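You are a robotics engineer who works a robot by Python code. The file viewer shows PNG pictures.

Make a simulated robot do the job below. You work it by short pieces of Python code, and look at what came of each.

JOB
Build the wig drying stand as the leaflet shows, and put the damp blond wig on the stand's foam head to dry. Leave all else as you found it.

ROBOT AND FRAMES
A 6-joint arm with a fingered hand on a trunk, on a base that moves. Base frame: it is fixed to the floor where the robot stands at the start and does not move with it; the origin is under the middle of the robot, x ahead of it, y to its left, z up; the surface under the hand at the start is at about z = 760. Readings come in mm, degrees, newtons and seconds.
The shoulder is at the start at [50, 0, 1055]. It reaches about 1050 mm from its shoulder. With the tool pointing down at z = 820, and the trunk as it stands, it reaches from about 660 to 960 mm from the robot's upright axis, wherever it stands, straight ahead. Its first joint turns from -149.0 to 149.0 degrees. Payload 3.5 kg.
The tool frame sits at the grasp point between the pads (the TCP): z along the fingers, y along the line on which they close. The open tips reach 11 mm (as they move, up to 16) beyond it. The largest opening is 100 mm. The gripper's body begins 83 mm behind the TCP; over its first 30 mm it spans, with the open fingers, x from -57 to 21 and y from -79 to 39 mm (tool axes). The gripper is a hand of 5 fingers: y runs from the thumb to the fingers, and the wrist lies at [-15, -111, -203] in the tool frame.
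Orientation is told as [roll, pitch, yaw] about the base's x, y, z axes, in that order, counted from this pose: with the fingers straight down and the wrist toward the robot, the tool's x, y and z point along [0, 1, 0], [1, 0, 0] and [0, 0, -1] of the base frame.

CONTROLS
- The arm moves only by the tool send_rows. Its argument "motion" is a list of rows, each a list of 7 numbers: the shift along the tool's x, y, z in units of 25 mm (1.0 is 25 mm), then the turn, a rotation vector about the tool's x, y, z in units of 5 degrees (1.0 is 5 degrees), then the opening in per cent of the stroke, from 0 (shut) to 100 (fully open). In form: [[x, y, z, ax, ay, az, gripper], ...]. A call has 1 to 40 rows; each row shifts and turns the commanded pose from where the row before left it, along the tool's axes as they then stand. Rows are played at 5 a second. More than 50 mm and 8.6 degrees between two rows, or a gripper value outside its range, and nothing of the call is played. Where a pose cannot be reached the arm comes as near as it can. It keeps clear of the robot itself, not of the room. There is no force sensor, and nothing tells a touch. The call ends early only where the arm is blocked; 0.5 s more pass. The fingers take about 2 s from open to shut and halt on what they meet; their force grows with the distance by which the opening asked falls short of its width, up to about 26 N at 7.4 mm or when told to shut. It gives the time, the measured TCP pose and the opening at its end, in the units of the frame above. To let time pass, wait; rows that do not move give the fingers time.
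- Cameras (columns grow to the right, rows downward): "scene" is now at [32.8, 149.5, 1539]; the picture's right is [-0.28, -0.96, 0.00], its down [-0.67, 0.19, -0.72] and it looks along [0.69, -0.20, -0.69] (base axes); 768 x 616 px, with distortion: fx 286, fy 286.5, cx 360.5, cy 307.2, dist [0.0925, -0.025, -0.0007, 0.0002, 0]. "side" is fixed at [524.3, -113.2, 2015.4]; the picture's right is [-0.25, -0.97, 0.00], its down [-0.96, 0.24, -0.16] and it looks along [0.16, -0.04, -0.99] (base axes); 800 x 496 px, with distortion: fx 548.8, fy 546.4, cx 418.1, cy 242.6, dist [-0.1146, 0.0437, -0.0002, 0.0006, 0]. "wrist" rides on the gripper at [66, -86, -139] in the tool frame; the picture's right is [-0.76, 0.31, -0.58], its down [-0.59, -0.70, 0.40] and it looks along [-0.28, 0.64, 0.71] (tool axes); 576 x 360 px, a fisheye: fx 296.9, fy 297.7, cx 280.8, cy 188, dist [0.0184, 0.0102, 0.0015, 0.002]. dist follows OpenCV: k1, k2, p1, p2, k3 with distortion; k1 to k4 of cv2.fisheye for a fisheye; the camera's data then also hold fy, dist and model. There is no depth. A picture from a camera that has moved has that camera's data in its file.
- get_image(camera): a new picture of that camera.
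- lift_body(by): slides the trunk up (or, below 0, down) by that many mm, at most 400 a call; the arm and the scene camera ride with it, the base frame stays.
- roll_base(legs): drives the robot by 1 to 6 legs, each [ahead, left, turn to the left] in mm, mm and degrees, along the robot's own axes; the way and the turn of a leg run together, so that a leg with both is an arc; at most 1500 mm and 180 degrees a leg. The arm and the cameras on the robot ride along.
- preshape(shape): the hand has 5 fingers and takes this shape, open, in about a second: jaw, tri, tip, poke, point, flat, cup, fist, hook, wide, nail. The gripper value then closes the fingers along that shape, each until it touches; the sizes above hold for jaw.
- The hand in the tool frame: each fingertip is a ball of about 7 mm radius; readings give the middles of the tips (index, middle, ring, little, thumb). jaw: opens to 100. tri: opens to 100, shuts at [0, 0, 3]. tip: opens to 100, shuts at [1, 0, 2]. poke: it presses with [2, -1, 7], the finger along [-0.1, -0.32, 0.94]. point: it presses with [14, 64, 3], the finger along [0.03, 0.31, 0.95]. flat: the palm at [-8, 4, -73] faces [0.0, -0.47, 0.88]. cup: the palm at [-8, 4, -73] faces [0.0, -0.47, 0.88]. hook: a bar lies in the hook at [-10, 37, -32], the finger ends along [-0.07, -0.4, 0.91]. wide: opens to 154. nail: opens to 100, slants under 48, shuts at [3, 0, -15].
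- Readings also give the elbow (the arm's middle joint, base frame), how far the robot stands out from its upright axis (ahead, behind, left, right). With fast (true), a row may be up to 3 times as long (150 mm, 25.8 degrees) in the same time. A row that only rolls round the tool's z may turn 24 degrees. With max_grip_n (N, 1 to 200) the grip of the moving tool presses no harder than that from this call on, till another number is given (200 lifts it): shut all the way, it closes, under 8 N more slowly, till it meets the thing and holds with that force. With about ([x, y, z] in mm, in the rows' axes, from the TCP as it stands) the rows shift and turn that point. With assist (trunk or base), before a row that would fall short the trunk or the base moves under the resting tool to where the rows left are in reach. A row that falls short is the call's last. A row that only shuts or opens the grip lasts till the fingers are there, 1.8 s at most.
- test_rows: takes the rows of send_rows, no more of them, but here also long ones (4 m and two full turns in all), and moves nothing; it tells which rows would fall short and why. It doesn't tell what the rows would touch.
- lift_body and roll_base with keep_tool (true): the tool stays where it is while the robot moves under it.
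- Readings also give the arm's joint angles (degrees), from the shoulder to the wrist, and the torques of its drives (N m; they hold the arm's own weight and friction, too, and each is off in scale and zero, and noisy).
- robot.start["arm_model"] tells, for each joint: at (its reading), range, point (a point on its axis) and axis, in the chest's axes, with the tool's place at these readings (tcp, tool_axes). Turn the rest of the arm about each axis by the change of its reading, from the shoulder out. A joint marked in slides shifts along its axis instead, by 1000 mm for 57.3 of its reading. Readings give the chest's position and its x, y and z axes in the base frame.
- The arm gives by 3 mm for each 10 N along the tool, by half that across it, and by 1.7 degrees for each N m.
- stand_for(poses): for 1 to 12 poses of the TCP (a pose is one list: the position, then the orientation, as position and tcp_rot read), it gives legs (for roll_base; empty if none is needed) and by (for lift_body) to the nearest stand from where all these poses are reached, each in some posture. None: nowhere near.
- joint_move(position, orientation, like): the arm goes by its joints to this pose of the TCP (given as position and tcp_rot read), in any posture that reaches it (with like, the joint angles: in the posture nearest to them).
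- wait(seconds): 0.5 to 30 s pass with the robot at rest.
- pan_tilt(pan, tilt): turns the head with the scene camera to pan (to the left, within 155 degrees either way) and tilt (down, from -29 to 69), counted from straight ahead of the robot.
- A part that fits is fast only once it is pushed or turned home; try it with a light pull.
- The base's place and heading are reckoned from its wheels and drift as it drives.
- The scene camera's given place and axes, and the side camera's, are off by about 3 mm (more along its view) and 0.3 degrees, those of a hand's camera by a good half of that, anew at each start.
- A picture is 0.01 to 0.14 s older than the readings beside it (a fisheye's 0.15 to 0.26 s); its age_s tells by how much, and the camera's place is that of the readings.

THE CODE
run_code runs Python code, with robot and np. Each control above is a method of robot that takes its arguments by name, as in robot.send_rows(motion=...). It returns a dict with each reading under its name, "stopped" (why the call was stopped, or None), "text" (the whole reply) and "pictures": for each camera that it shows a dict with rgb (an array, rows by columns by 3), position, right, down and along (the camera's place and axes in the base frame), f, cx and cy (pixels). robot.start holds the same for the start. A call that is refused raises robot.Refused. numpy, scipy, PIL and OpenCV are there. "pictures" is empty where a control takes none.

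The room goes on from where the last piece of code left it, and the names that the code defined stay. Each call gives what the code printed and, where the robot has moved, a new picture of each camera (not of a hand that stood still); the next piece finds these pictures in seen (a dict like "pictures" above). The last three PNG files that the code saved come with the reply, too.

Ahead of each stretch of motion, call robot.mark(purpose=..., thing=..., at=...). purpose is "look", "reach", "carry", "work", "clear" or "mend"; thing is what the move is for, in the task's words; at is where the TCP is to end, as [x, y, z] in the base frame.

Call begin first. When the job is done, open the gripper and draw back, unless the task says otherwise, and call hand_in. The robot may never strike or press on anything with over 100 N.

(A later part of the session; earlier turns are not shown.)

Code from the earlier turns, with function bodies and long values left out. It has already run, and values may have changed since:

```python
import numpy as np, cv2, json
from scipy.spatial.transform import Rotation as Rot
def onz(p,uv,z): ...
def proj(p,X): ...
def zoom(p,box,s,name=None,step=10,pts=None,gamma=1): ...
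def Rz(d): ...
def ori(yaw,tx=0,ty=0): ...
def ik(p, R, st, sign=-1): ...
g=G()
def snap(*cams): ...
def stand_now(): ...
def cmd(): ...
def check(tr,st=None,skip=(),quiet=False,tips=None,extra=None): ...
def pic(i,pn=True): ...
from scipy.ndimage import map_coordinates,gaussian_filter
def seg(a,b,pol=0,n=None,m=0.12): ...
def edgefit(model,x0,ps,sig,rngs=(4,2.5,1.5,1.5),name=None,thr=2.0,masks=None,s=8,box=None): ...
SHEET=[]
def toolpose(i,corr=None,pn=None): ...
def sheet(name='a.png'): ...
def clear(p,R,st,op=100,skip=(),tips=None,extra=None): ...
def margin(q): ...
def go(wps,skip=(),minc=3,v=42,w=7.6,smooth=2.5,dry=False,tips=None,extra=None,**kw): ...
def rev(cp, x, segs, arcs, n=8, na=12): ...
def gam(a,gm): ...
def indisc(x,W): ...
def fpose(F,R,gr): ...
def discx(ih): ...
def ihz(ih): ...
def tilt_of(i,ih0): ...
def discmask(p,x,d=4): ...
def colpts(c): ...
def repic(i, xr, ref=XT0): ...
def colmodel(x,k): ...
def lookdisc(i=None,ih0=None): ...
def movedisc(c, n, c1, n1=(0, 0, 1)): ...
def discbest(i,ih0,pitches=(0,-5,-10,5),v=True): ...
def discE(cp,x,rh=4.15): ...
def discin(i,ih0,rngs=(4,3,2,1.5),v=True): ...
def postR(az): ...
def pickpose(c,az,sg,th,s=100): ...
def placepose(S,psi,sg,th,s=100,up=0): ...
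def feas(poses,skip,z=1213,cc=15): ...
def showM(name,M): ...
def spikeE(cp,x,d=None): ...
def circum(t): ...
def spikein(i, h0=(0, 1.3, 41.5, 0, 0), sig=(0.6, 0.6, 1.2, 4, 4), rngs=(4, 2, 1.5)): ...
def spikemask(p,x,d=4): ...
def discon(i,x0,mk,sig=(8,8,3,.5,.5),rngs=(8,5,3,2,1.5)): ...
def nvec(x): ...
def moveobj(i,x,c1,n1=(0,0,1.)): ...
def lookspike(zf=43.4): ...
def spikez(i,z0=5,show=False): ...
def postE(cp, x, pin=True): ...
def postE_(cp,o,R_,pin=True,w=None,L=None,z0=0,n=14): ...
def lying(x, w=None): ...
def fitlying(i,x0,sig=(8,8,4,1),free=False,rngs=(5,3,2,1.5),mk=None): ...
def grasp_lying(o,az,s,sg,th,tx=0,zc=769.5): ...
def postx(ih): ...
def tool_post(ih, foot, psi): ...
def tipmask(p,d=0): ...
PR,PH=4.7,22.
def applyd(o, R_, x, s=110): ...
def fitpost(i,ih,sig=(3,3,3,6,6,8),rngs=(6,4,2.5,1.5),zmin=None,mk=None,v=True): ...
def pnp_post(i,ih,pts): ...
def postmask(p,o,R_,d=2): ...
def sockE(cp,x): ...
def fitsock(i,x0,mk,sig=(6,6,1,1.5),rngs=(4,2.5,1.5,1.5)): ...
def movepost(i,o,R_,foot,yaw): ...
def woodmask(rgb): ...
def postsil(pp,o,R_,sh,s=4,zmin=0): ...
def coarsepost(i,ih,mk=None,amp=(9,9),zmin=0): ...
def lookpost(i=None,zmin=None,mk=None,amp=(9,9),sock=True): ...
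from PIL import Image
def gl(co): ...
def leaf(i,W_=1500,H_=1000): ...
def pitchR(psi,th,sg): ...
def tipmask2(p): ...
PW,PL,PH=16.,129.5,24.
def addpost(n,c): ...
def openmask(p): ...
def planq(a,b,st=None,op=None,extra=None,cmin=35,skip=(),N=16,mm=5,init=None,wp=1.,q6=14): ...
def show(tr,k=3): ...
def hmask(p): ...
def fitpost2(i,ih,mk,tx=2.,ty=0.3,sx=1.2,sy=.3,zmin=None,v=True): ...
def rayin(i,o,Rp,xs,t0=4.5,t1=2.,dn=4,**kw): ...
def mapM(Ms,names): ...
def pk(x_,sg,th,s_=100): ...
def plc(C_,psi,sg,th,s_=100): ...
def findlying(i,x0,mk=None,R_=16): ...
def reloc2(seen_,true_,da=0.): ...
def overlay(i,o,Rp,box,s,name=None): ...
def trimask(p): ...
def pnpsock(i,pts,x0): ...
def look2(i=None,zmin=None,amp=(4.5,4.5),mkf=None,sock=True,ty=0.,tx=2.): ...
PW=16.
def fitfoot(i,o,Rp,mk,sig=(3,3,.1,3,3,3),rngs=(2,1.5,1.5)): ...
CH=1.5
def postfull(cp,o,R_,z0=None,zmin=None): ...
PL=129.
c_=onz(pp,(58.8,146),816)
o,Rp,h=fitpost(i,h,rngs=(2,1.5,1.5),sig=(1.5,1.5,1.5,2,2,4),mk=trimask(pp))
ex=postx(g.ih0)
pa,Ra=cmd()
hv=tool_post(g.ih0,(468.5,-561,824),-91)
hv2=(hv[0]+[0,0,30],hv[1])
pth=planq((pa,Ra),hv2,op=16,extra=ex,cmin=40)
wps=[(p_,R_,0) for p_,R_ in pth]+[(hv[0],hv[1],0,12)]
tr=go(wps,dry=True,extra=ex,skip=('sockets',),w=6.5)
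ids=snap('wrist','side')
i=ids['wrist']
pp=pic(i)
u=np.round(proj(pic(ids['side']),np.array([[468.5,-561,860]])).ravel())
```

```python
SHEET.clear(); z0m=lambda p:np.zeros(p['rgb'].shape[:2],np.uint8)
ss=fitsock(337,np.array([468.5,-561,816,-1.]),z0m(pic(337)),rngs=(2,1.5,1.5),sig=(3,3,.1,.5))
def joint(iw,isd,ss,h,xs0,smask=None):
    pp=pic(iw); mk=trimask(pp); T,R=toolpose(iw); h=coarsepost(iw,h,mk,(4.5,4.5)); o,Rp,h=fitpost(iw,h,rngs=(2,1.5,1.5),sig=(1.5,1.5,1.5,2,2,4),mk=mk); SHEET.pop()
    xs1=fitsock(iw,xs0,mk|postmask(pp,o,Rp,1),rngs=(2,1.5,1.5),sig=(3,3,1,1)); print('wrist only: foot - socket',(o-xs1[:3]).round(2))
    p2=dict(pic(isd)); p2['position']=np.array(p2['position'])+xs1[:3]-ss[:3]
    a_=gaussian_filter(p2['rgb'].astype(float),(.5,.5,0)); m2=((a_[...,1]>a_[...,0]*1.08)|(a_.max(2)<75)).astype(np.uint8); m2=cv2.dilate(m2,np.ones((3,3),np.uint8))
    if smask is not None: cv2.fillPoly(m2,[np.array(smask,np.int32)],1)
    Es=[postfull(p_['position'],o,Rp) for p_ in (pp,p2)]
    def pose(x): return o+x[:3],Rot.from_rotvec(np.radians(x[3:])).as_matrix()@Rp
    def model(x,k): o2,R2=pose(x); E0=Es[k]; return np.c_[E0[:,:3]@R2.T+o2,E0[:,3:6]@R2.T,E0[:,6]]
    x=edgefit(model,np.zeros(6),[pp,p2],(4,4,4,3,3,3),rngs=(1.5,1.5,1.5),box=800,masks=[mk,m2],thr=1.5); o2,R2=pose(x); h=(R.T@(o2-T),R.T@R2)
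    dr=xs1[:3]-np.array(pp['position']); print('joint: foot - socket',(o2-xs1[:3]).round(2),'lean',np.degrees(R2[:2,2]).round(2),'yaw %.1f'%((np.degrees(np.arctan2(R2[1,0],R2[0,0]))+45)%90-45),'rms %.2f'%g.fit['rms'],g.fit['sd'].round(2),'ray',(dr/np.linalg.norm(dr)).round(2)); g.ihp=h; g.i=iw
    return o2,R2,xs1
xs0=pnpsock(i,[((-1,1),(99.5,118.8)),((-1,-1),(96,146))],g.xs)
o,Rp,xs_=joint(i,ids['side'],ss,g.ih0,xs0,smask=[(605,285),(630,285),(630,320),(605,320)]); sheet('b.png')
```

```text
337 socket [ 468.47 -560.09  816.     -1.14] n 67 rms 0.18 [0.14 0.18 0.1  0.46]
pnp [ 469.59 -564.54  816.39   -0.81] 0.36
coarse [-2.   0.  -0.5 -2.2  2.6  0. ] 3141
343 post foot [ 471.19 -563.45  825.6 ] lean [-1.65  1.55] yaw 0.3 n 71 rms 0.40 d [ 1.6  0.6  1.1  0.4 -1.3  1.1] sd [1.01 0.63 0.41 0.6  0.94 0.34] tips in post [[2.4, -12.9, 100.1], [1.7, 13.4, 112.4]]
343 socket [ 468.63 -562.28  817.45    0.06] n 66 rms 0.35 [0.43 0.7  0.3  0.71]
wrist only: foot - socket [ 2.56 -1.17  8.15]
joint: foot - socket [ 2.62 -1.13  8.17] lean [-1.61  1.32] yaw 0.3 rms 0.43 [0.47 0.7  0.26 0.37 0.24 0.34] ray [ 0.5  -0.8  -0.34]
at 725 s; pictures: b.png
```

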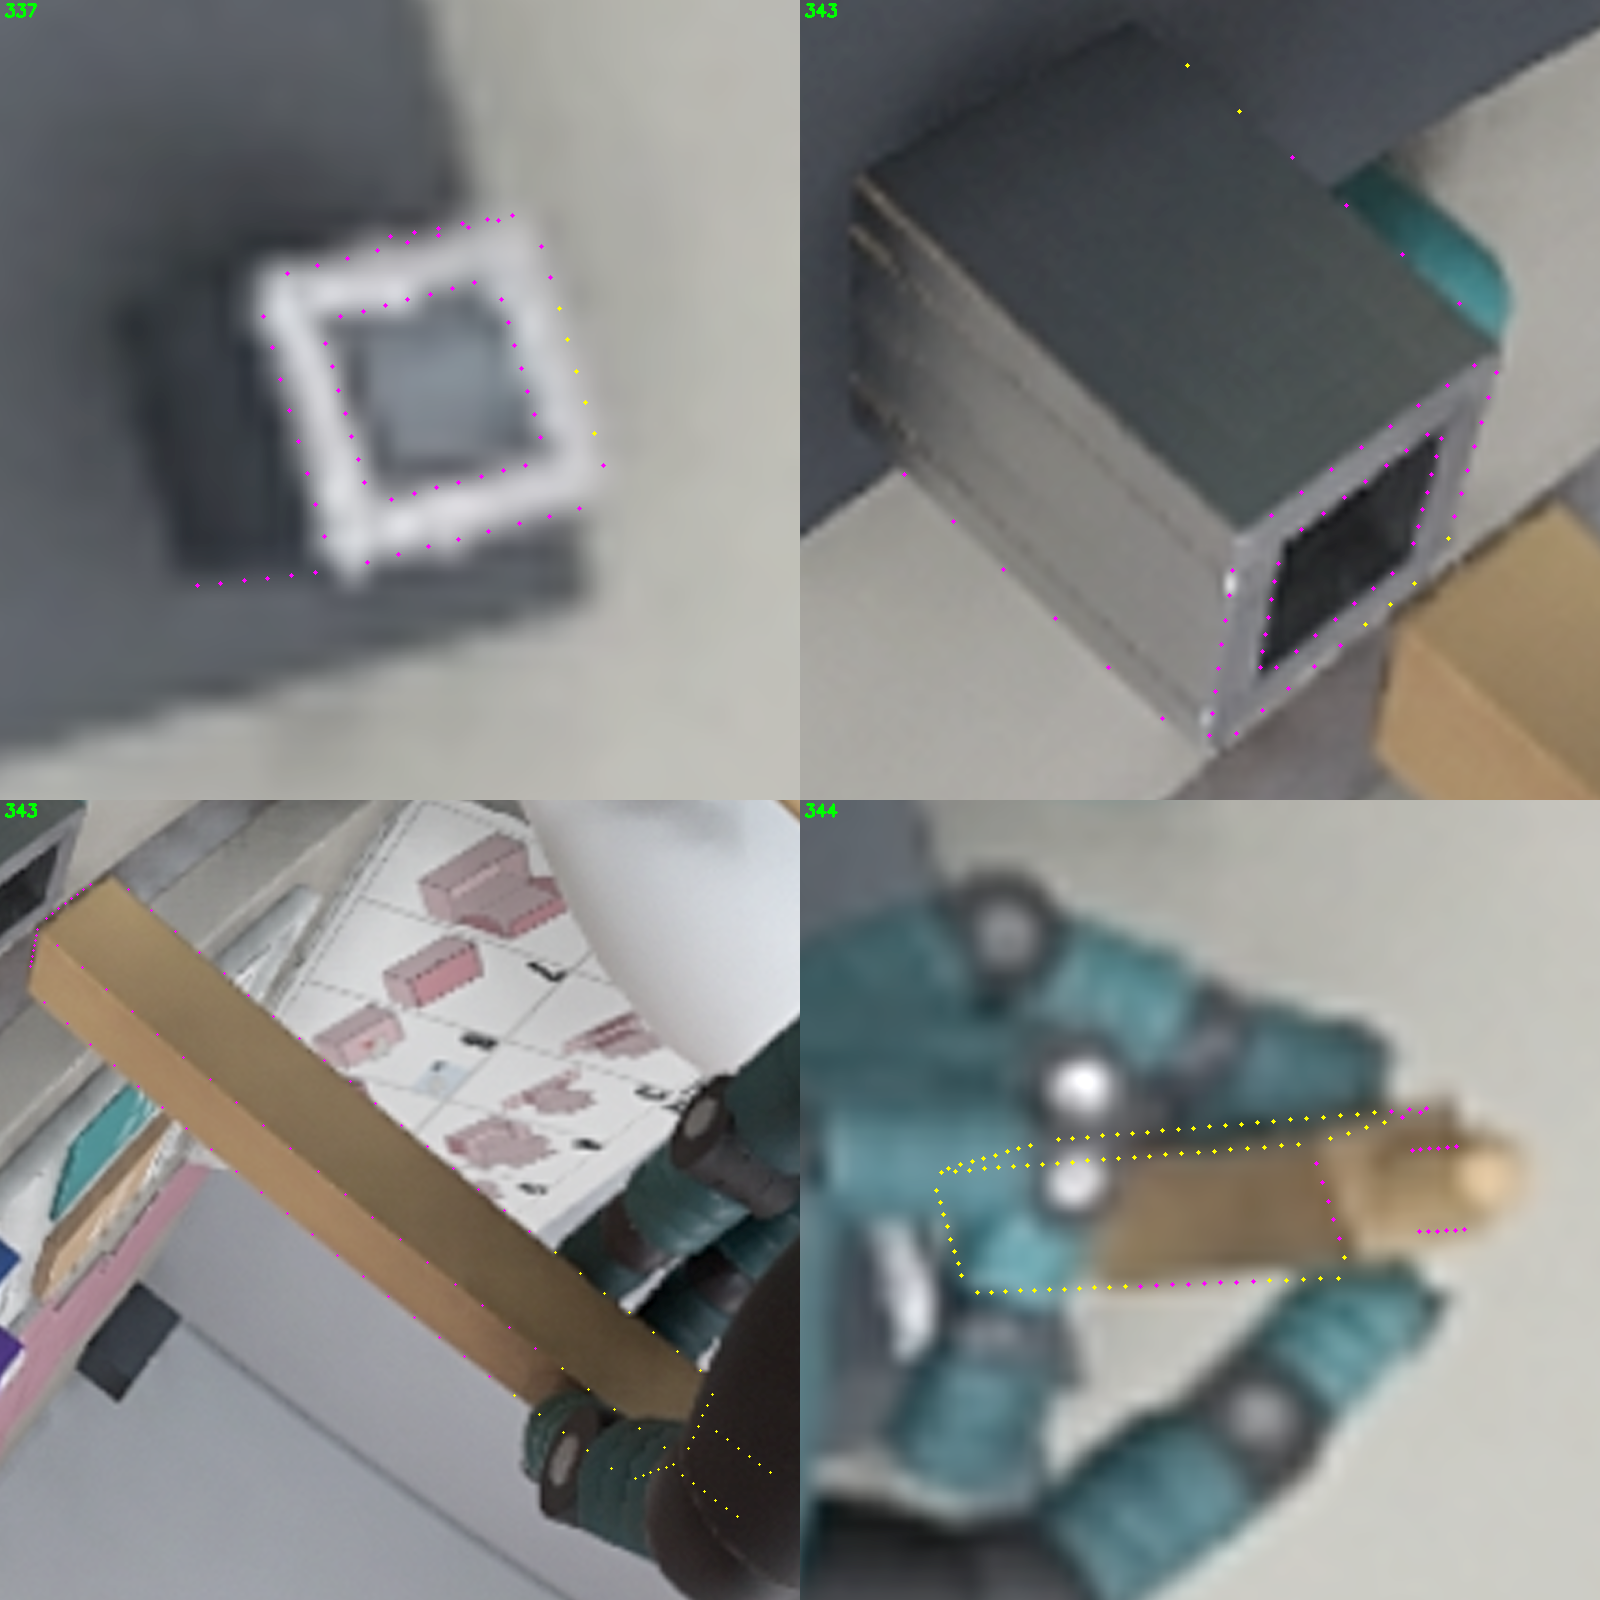

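```python
g.ih0=g.ihp; g.xs=xs_.copy(); pb,Rb=movepost(g.i,o,Rp,xs_[:3]+[-.4,.6,2.5],-0.7); g.hold=2
go([(pb,Rb,0,4)],skip=('sockets',),w=3,smooth=1)
ids=snap('wrist','side'); i=ids['wrist']; SHEET.clear()
o,Rp,xs_=joint(i,ids['side'],ss,g.ih0,g.xs,smask=[(605,285),(628,285),(628,320),(605,320)]); sheet('b.png')
```

```text
rows 5 margin 22.6 jump 3 qmin [  37.   64.    0.    6. -141.  -27.   49.] qmax [  37.   64.    0.    6. -137.  -27.   53.] {'column': 53}
t 725.8 at [ 469.4 -556.2  931. ] err [-0.5  0.7  1.6] rerr [-0.06 -0.16  0.26] w 10.1 F [-2.1  2.  -0.4] t6 -0.05
pics {'wrist': 345, 'side': 346}
coarse [ 0.   0.  -1.   1.5 -2.2  9. ] 3169
345 post foot [ 465.55 -556.96  820.94] lean [ 1.36 -1.84] yaw 1.9 n 51 rms 0.27 d [ 1.3 -0.7  1.3  0.   0.3 -6.4] sd [1.43 0.62 0.66 0.44 0.98 1.95] tips in post [[0.5, -12.5, 100.1], [1.5, 14.1, 111.6]]
345 socket [ 469.53 -562.41  816.34   -0.85] n 46 rms 0.31 [0.48 0.79 0.36 0.85]
wrist only: foot - socket [-3.98  5.46  4.6 ]
joint: foot - socket [-1.97  2.21  3.29] lean [ 0.95 -1.17] yaw -1.2 rms 0.44 [0.4  0.66 0.26 0.33 0.22 0.34] ray [ 0.49 -0.8  -0.34]
at 726 s; pictures: scene, wrist, side, b.png
```

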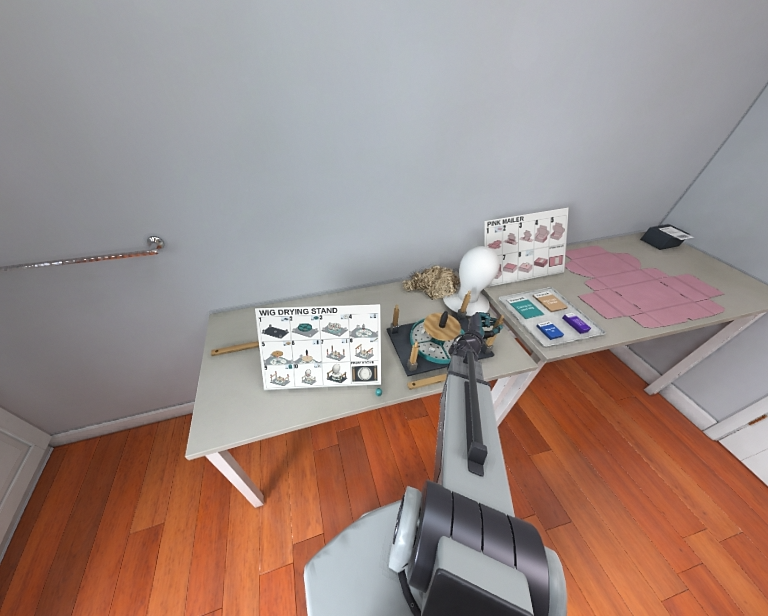

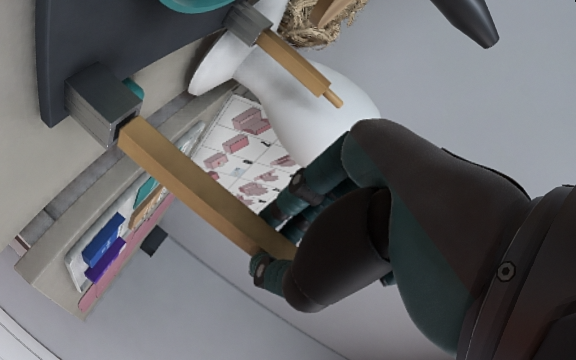

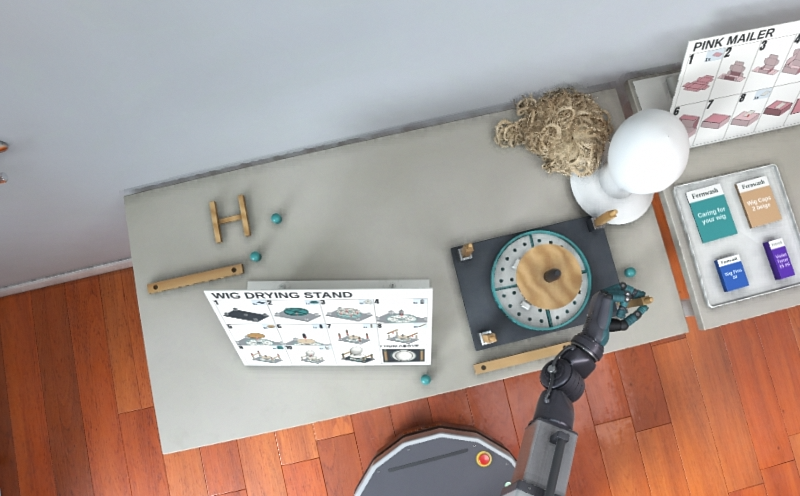

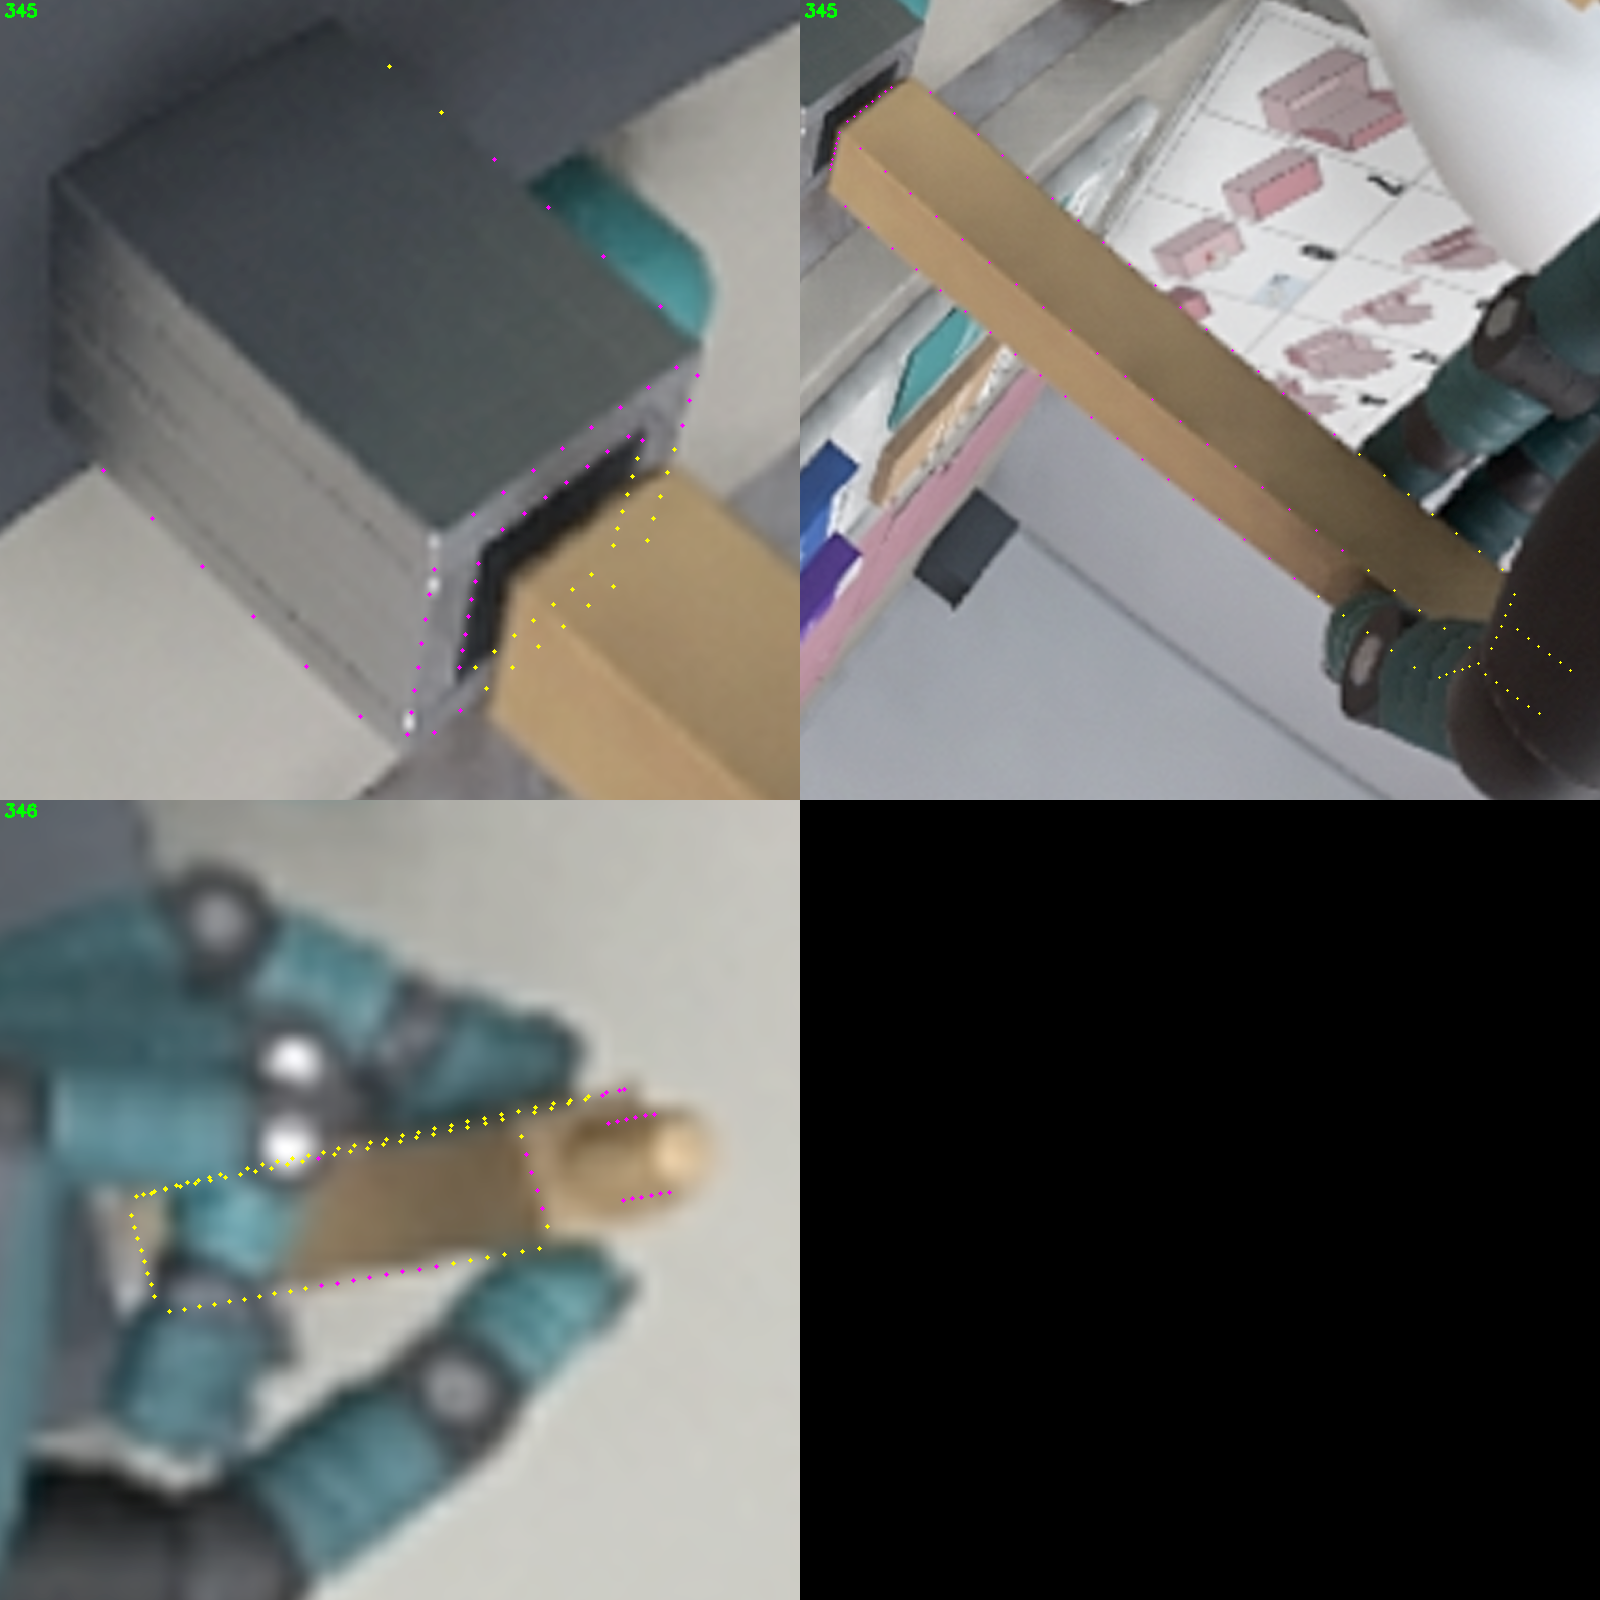

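```python
g.ih0=g.ihp; g.xs=xs_.copy(); pa,Ra=cmd(); dr=np.array([.49,-.8,-.34]); m_=pa-np.array([-1.5,1.4,3.0]); g.hold=2
go([(m_-dr*2.5,Ra,0,2),(m_+dr*1.5,Ra,0,2),(m_+dr*.8-[0,0,5.5],Ra,0,2)],skip=('sockets',),smooth=0)
ids=snap('wrist','side'); i2=ids['wrist']; Image.fromarray(np.hstack([zoom(pic(k),(100,100,160,165),12,None,10,gamma=.8) for k in (i,i2)])).save('a.png'); print(g.last['fingertips'])
```

```text
rows 8 margin 25.7 jump 0 qmin [  36.   64.    0.    6. -138.  -27.   49.] qmax [  37.   64.    0.    6. -137.  -27.   50.] {'column': 46}
t 727.5 at [ 470.3 -558.9  920.1] err [-1.4  0.1 -0.5] rerr [-0.16  0.04  0.17] w 10.1 F [-2.4  2.4  0. ] t6 0.02
pics {'wrist': 347, 'side': 348}
[[9.1, 12.0, 3.3], [-8.9, 9.4, 4.3], [-23.2, -18.4, -56.2], [-31.8, -17.4, -63.0], [-0.5, -15.4, 3.5]]
at 728 s; pictures: scene, wrist, side, a.png
```

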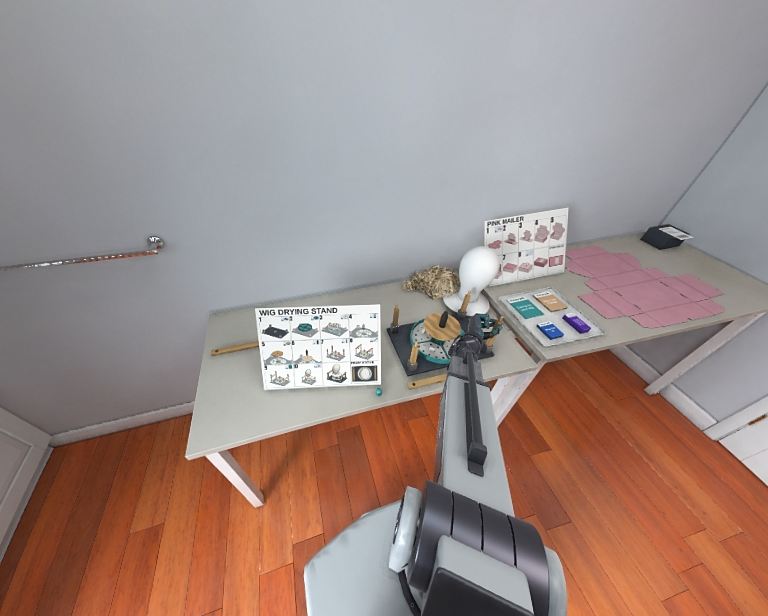

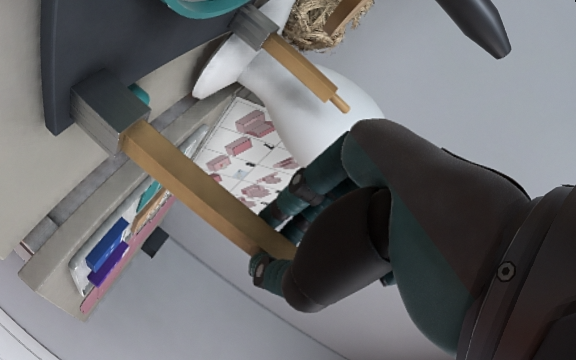

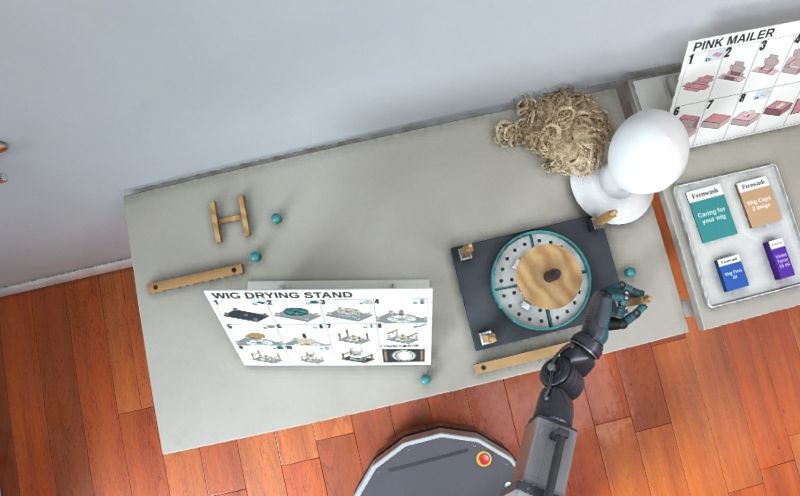

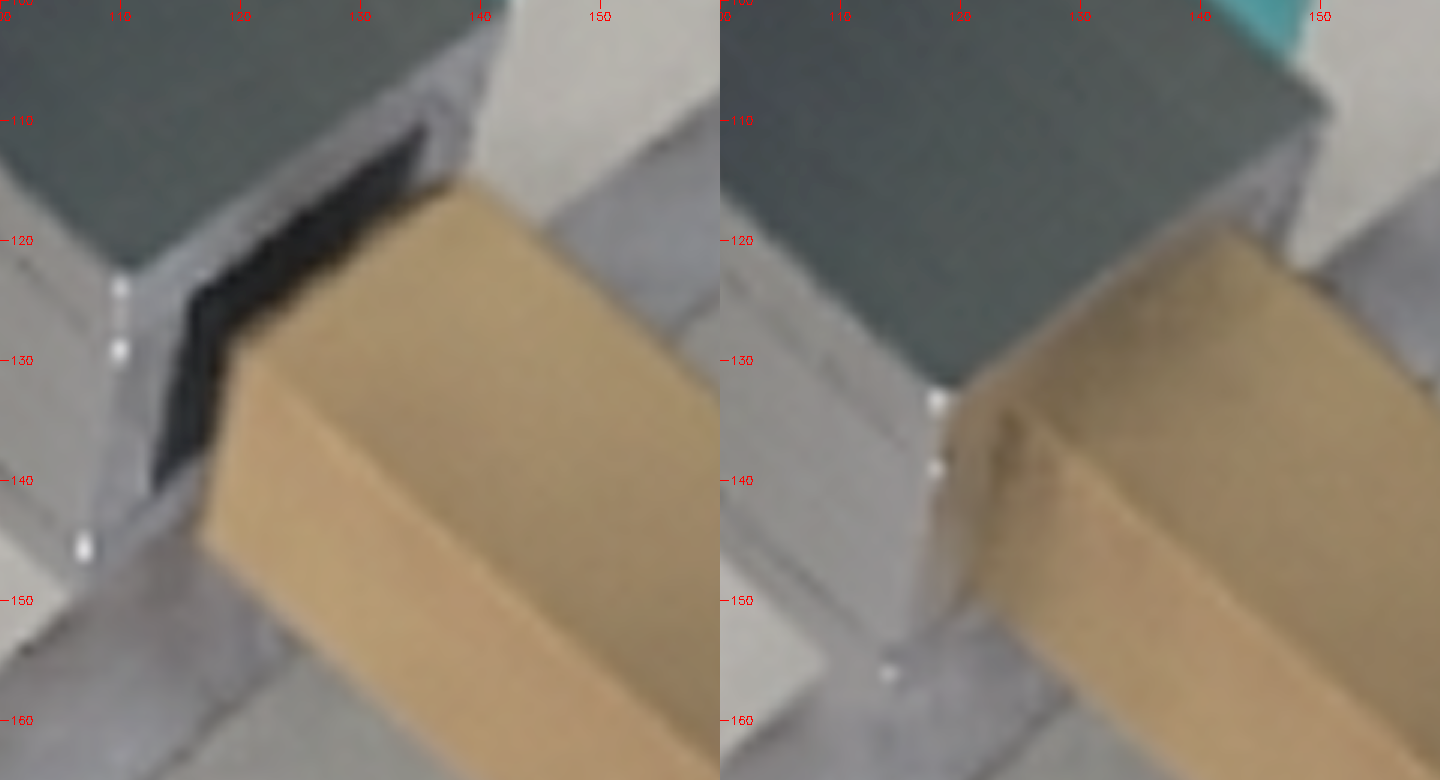

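```python
pa,Ra=cmd(); g.hold=1
go([(pa+[0,0,-8],Ra,0,4),(pa+[0,0,-31],Ra,0,8),(pa+[0,0,-38],Ra,0,3.5)],skip=('sockets',),smooth=0)
ids=snap('wrist','side','scene'); print(g.last['fingertips'])
X_=np.array([[468.5,-560.1,z] for z in (816,905,929)]); u=np.round(proj(pic(ids['side']),X_[1:2]).ravel())
zoom(pic(ids['side']),(u[0]-26,u[1]-15,u[0]+18,u[1]+15),26,'a.png',5,gamma=.8,pts=proj(pic(ids['side']),X_));
```

```text
rows 8 margin 21.9 jump 1 qmin [  37.   60.    0.    6. -142.  -29.   50.] qmax [  37.   63.    0.    7. -139.  -27.   54.] {'table': 47, 'tray': 54, 'column': 23}
t 729.2 at [ 470.7 -559.5  884.5] err [-1.  -0.6  1.9] rerr [-0.26 -0.15  0.28] w 10.1 F [-4.5  4.2  4.6] t6 0.08
pics {'wrist': 349, 'side': 350, 'scene': 351}
[[9.1, 12.0, 3.3], [-8.9, 9.4, 4.3], [-23.2, -18.4, -56.2], [-31.8, -17.4, -63.0], [-0.6, -15.9, 3.0]]
at 729 s; pictures: scene, wrist, side, a.png
```

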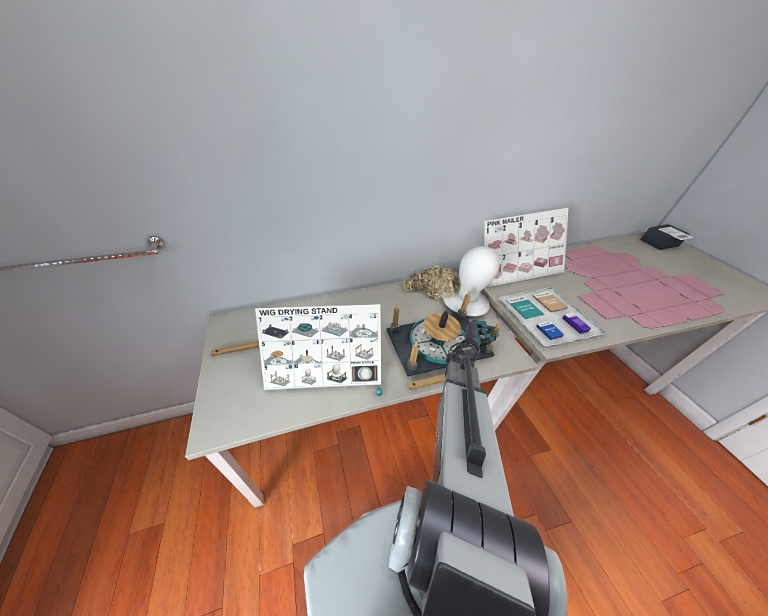

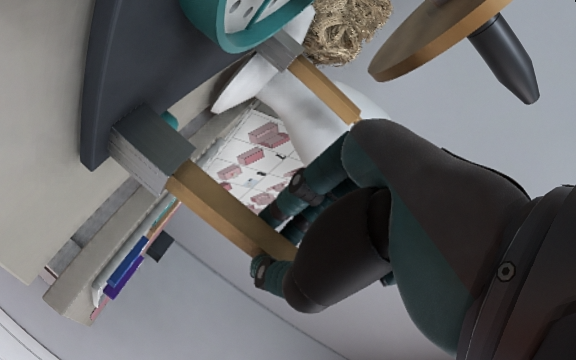

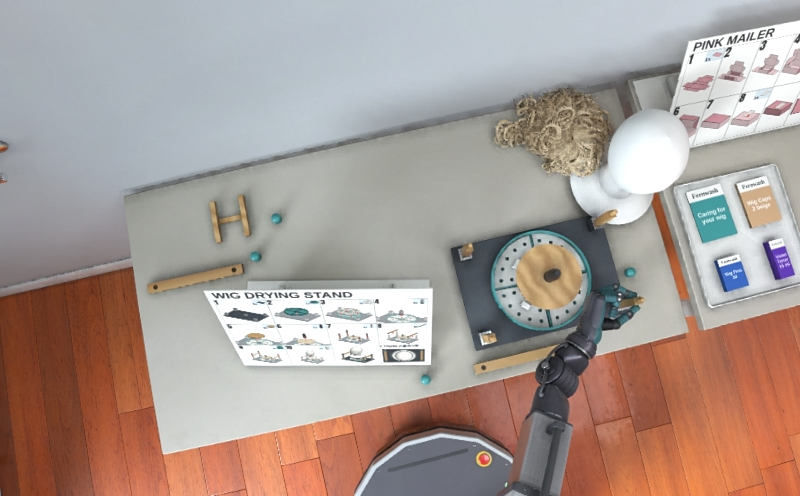

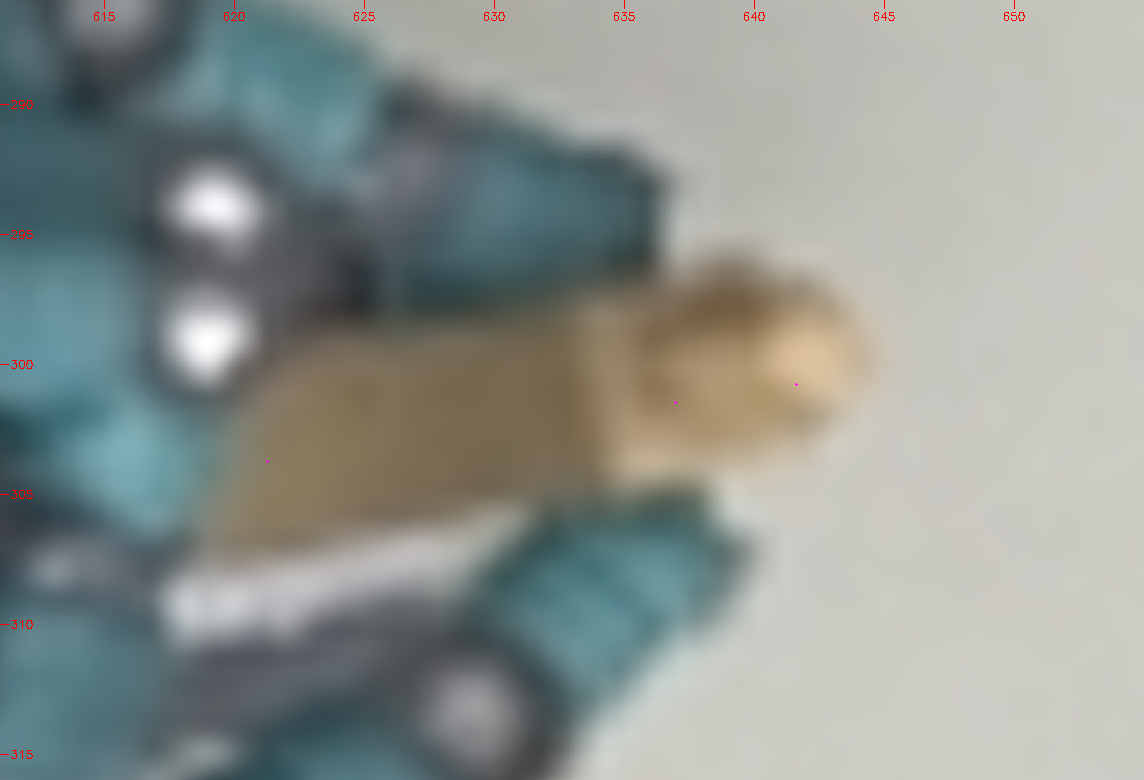

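```python
addpost('FR',(468.5,-560.5))
R1c=np.array([409.5,-326.7]); R2c=np.array([767.5,360.]); RL=np.array([569.2,-252.7]); RR=np.array([563.6,-562.2])
def railx(): return np.array([[x_,0,3,12.] for x_ in np.linspace(-105,105,9)])
def rpose(c_,yaw,z): return np.r_[c_,z+3.],ori(yaw,0,0)
def rfe(c_,yaw,z,skip=()): P_=rpose(c_,yaw,z); return feas([P_,(P_[0]+[0,0,50],P_[1])],('table','wig','rail2','rest')+skip)
mapM([rfe(R1c,-1,768),rfe(R2c,-2,768),rfe(RL,89,911),rfe(RL,-91,911),rfe(RR,-91,911),rfe(RR,89,911)],['rail1','rail2','left +90','left -90','right -90','right +90'])
st=stand_now()
for nm,P_ in (('r1',rpose(R1c,-1,768)),('L+',rpose(RL,89,911)),('R-',rpose(RR,-91,911)),('R+',rpose(RR,89,911))):
    print(nm,round(margin(ik(*P_,st)[0]),1),ik(*P_,st)[0].round(),{k:round(v) for k,v in clear(*P_,st,40).items() if v<50})
```

```text
rail1                 rail2                 left +90              left -90              right -90             right +90             
 -250 ###############.....  ....................  .#####..............  ....................  #######.............  ....................
 -200 ##...###########....  ....................  #########...........  ....................  #########...........  ###.................
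 -150 ........#########...  ...............#####  ###########.........  ....................  ###########.........  #####...............
 -100 ..........#######...  ............########  #############.......  ....................  ############........  #######.............
  -50 ...........#######..  ..........##########  ##############......  ....................  #############.......  ########............
    0 ...........#######..  ........############  #############.......  ....................  ##############......  #######.............
   50 ............######..  .......#############  ##...########.......  ....................  .....##########.....  ######..............
  100 ............######..  ......############..  ........####........  ....................  .......########.....  ..####..............
  130 ............####....  ......##########....  .........##.........  ....................  ........########....  ...##...............
        |   |   0   |   |     |   |   0   |   |     |   |   0   |   |     |   |   0   |   |     |   |   0   |   |     |   |   0   |   |   y from -500 to 450
r1 13.2 [ 40.  63.   0.   2.  37. -38. -64.] {'table': -1, 'tray': 20, 'sockets': 47}
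L+ 16.4 [  27.   82.    0.   14.   33.  -99. -115.] {}
R- 25.0 [ 34.  82.   0.  15. -34. -65.  67.] {}
R+ -28.6 [  45.   84.    0.   24.   27. -109. -131.] {}
at 729 s; pictures: none, as the robot has not moved
```

```python
pa,Ra=cmd(); up=(pa+[-4,30,22],Ra); gpR=rpose(R1c,-1.2,768.3); hv=(gpR[0]+[0,0,48],gpR[1])
pth=planq(up,hv,op=44,cmin=35,q6=22)
wps=[(pa+[0,0,1.5],Ra,30),(up[0],Ra,34,20)]+[(p_,R_,44) for p_,R_ in pth]
g.hold=2; tr=go(wps,dry=True,skip=('postFR',)); show(tr,2); m_,cl_,j_=check(tr[5:])
```

```text
planq cost 0.6 viol 0.0 [-4.  3. -2.  0.  1.  1. -2. -0.  0. -0.  1.  0. -0.  0. -1. -1.  0.  0.]
rows 22 margin 5.4 jump 15 qmin [  31.   61.    0.    1. -142.  -42.  -59.] qmax [ 40.  69.   0.   7.  34. -29.  54.] {'table': 37, 'tray': 30, 'sockets': 49, 'column': 22, 'spk2': 65, 'postFL': 56}
[[472, -559, 883], [471, -557, 885], [467, -535, 900], [452, -506, 902], [428, -488, 881], [402, -473, 853], [380, -443, 832], [372, -399, 820], [385, -356, 815], [406, -330, 818], [410, -327, 819]]
[[-142, -29, 54], [-142, -29, 54], [-136, -30, 50], [-113, -30, 35], [-85, -31, 18], [-58, -33, 2], [-33, -36, -15], [-9, -38, -31], [14, -40, -46], [32, -42, -57], [34, -42, -59]]
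rows 17 margin 5.4 jump 15 qmin [  31.   62.    0.    1. -127.  -42.  -59.] qmax [ 40.  69.   0.   5.  34. -30.  44.] {'table': 37, 'tray': 30, 'sockets': 50, 'column': 28, 'spk2': 65, 'postFL': 56, 'postFR': 23}
at 729 s; pictures: none, as the robot has not moved
```

```python
robot.mark(purpose='reach',thing='first rail',at=list(map(float,gpR[0])))
go(wps,skip=('postFR',))
ids=snap('wrist','side'); i=ids['wrist']; pp=pic(i)
zoom(pp,(40,60,340,340),4,'a.png',20,pts=proj(pp,np.array([[411.7,-232,772],[407.3,-421.5,772]])));
u=np.round(proj(pic(ids['side']),np.array([[565,-400,900]])).ravel()); zoom(pic(ids['side']),(u[0]-110,u[1]-80,u[0]+110,u[1]+90),6,'b.png',20,gamma=.8);
```

```text
rows 22 margin 5.4 jump 15 qmin [  31.   61.    0.    1. -142.  -42.  -59.] qmax [ 40.  69.   0.   7.  34. -29.  54.] {'table': 37, 'tray': 30, 'sockets': 49, 'column': 22, 'spk2': 65, 'postFL': 56}
t 733.7 at [ 409.5 -326.6  818.5] err [ 0.   0.1 -0.8] rerr [-0.1  -0.1  -0.08] w 43.7 F [ 1.1 -0.2 -1.6] t6 -0.01
pics {'wrist': 352, 'side': 353}
at 734 s; pictures: scene, wrist, side, a.png, b.png
```

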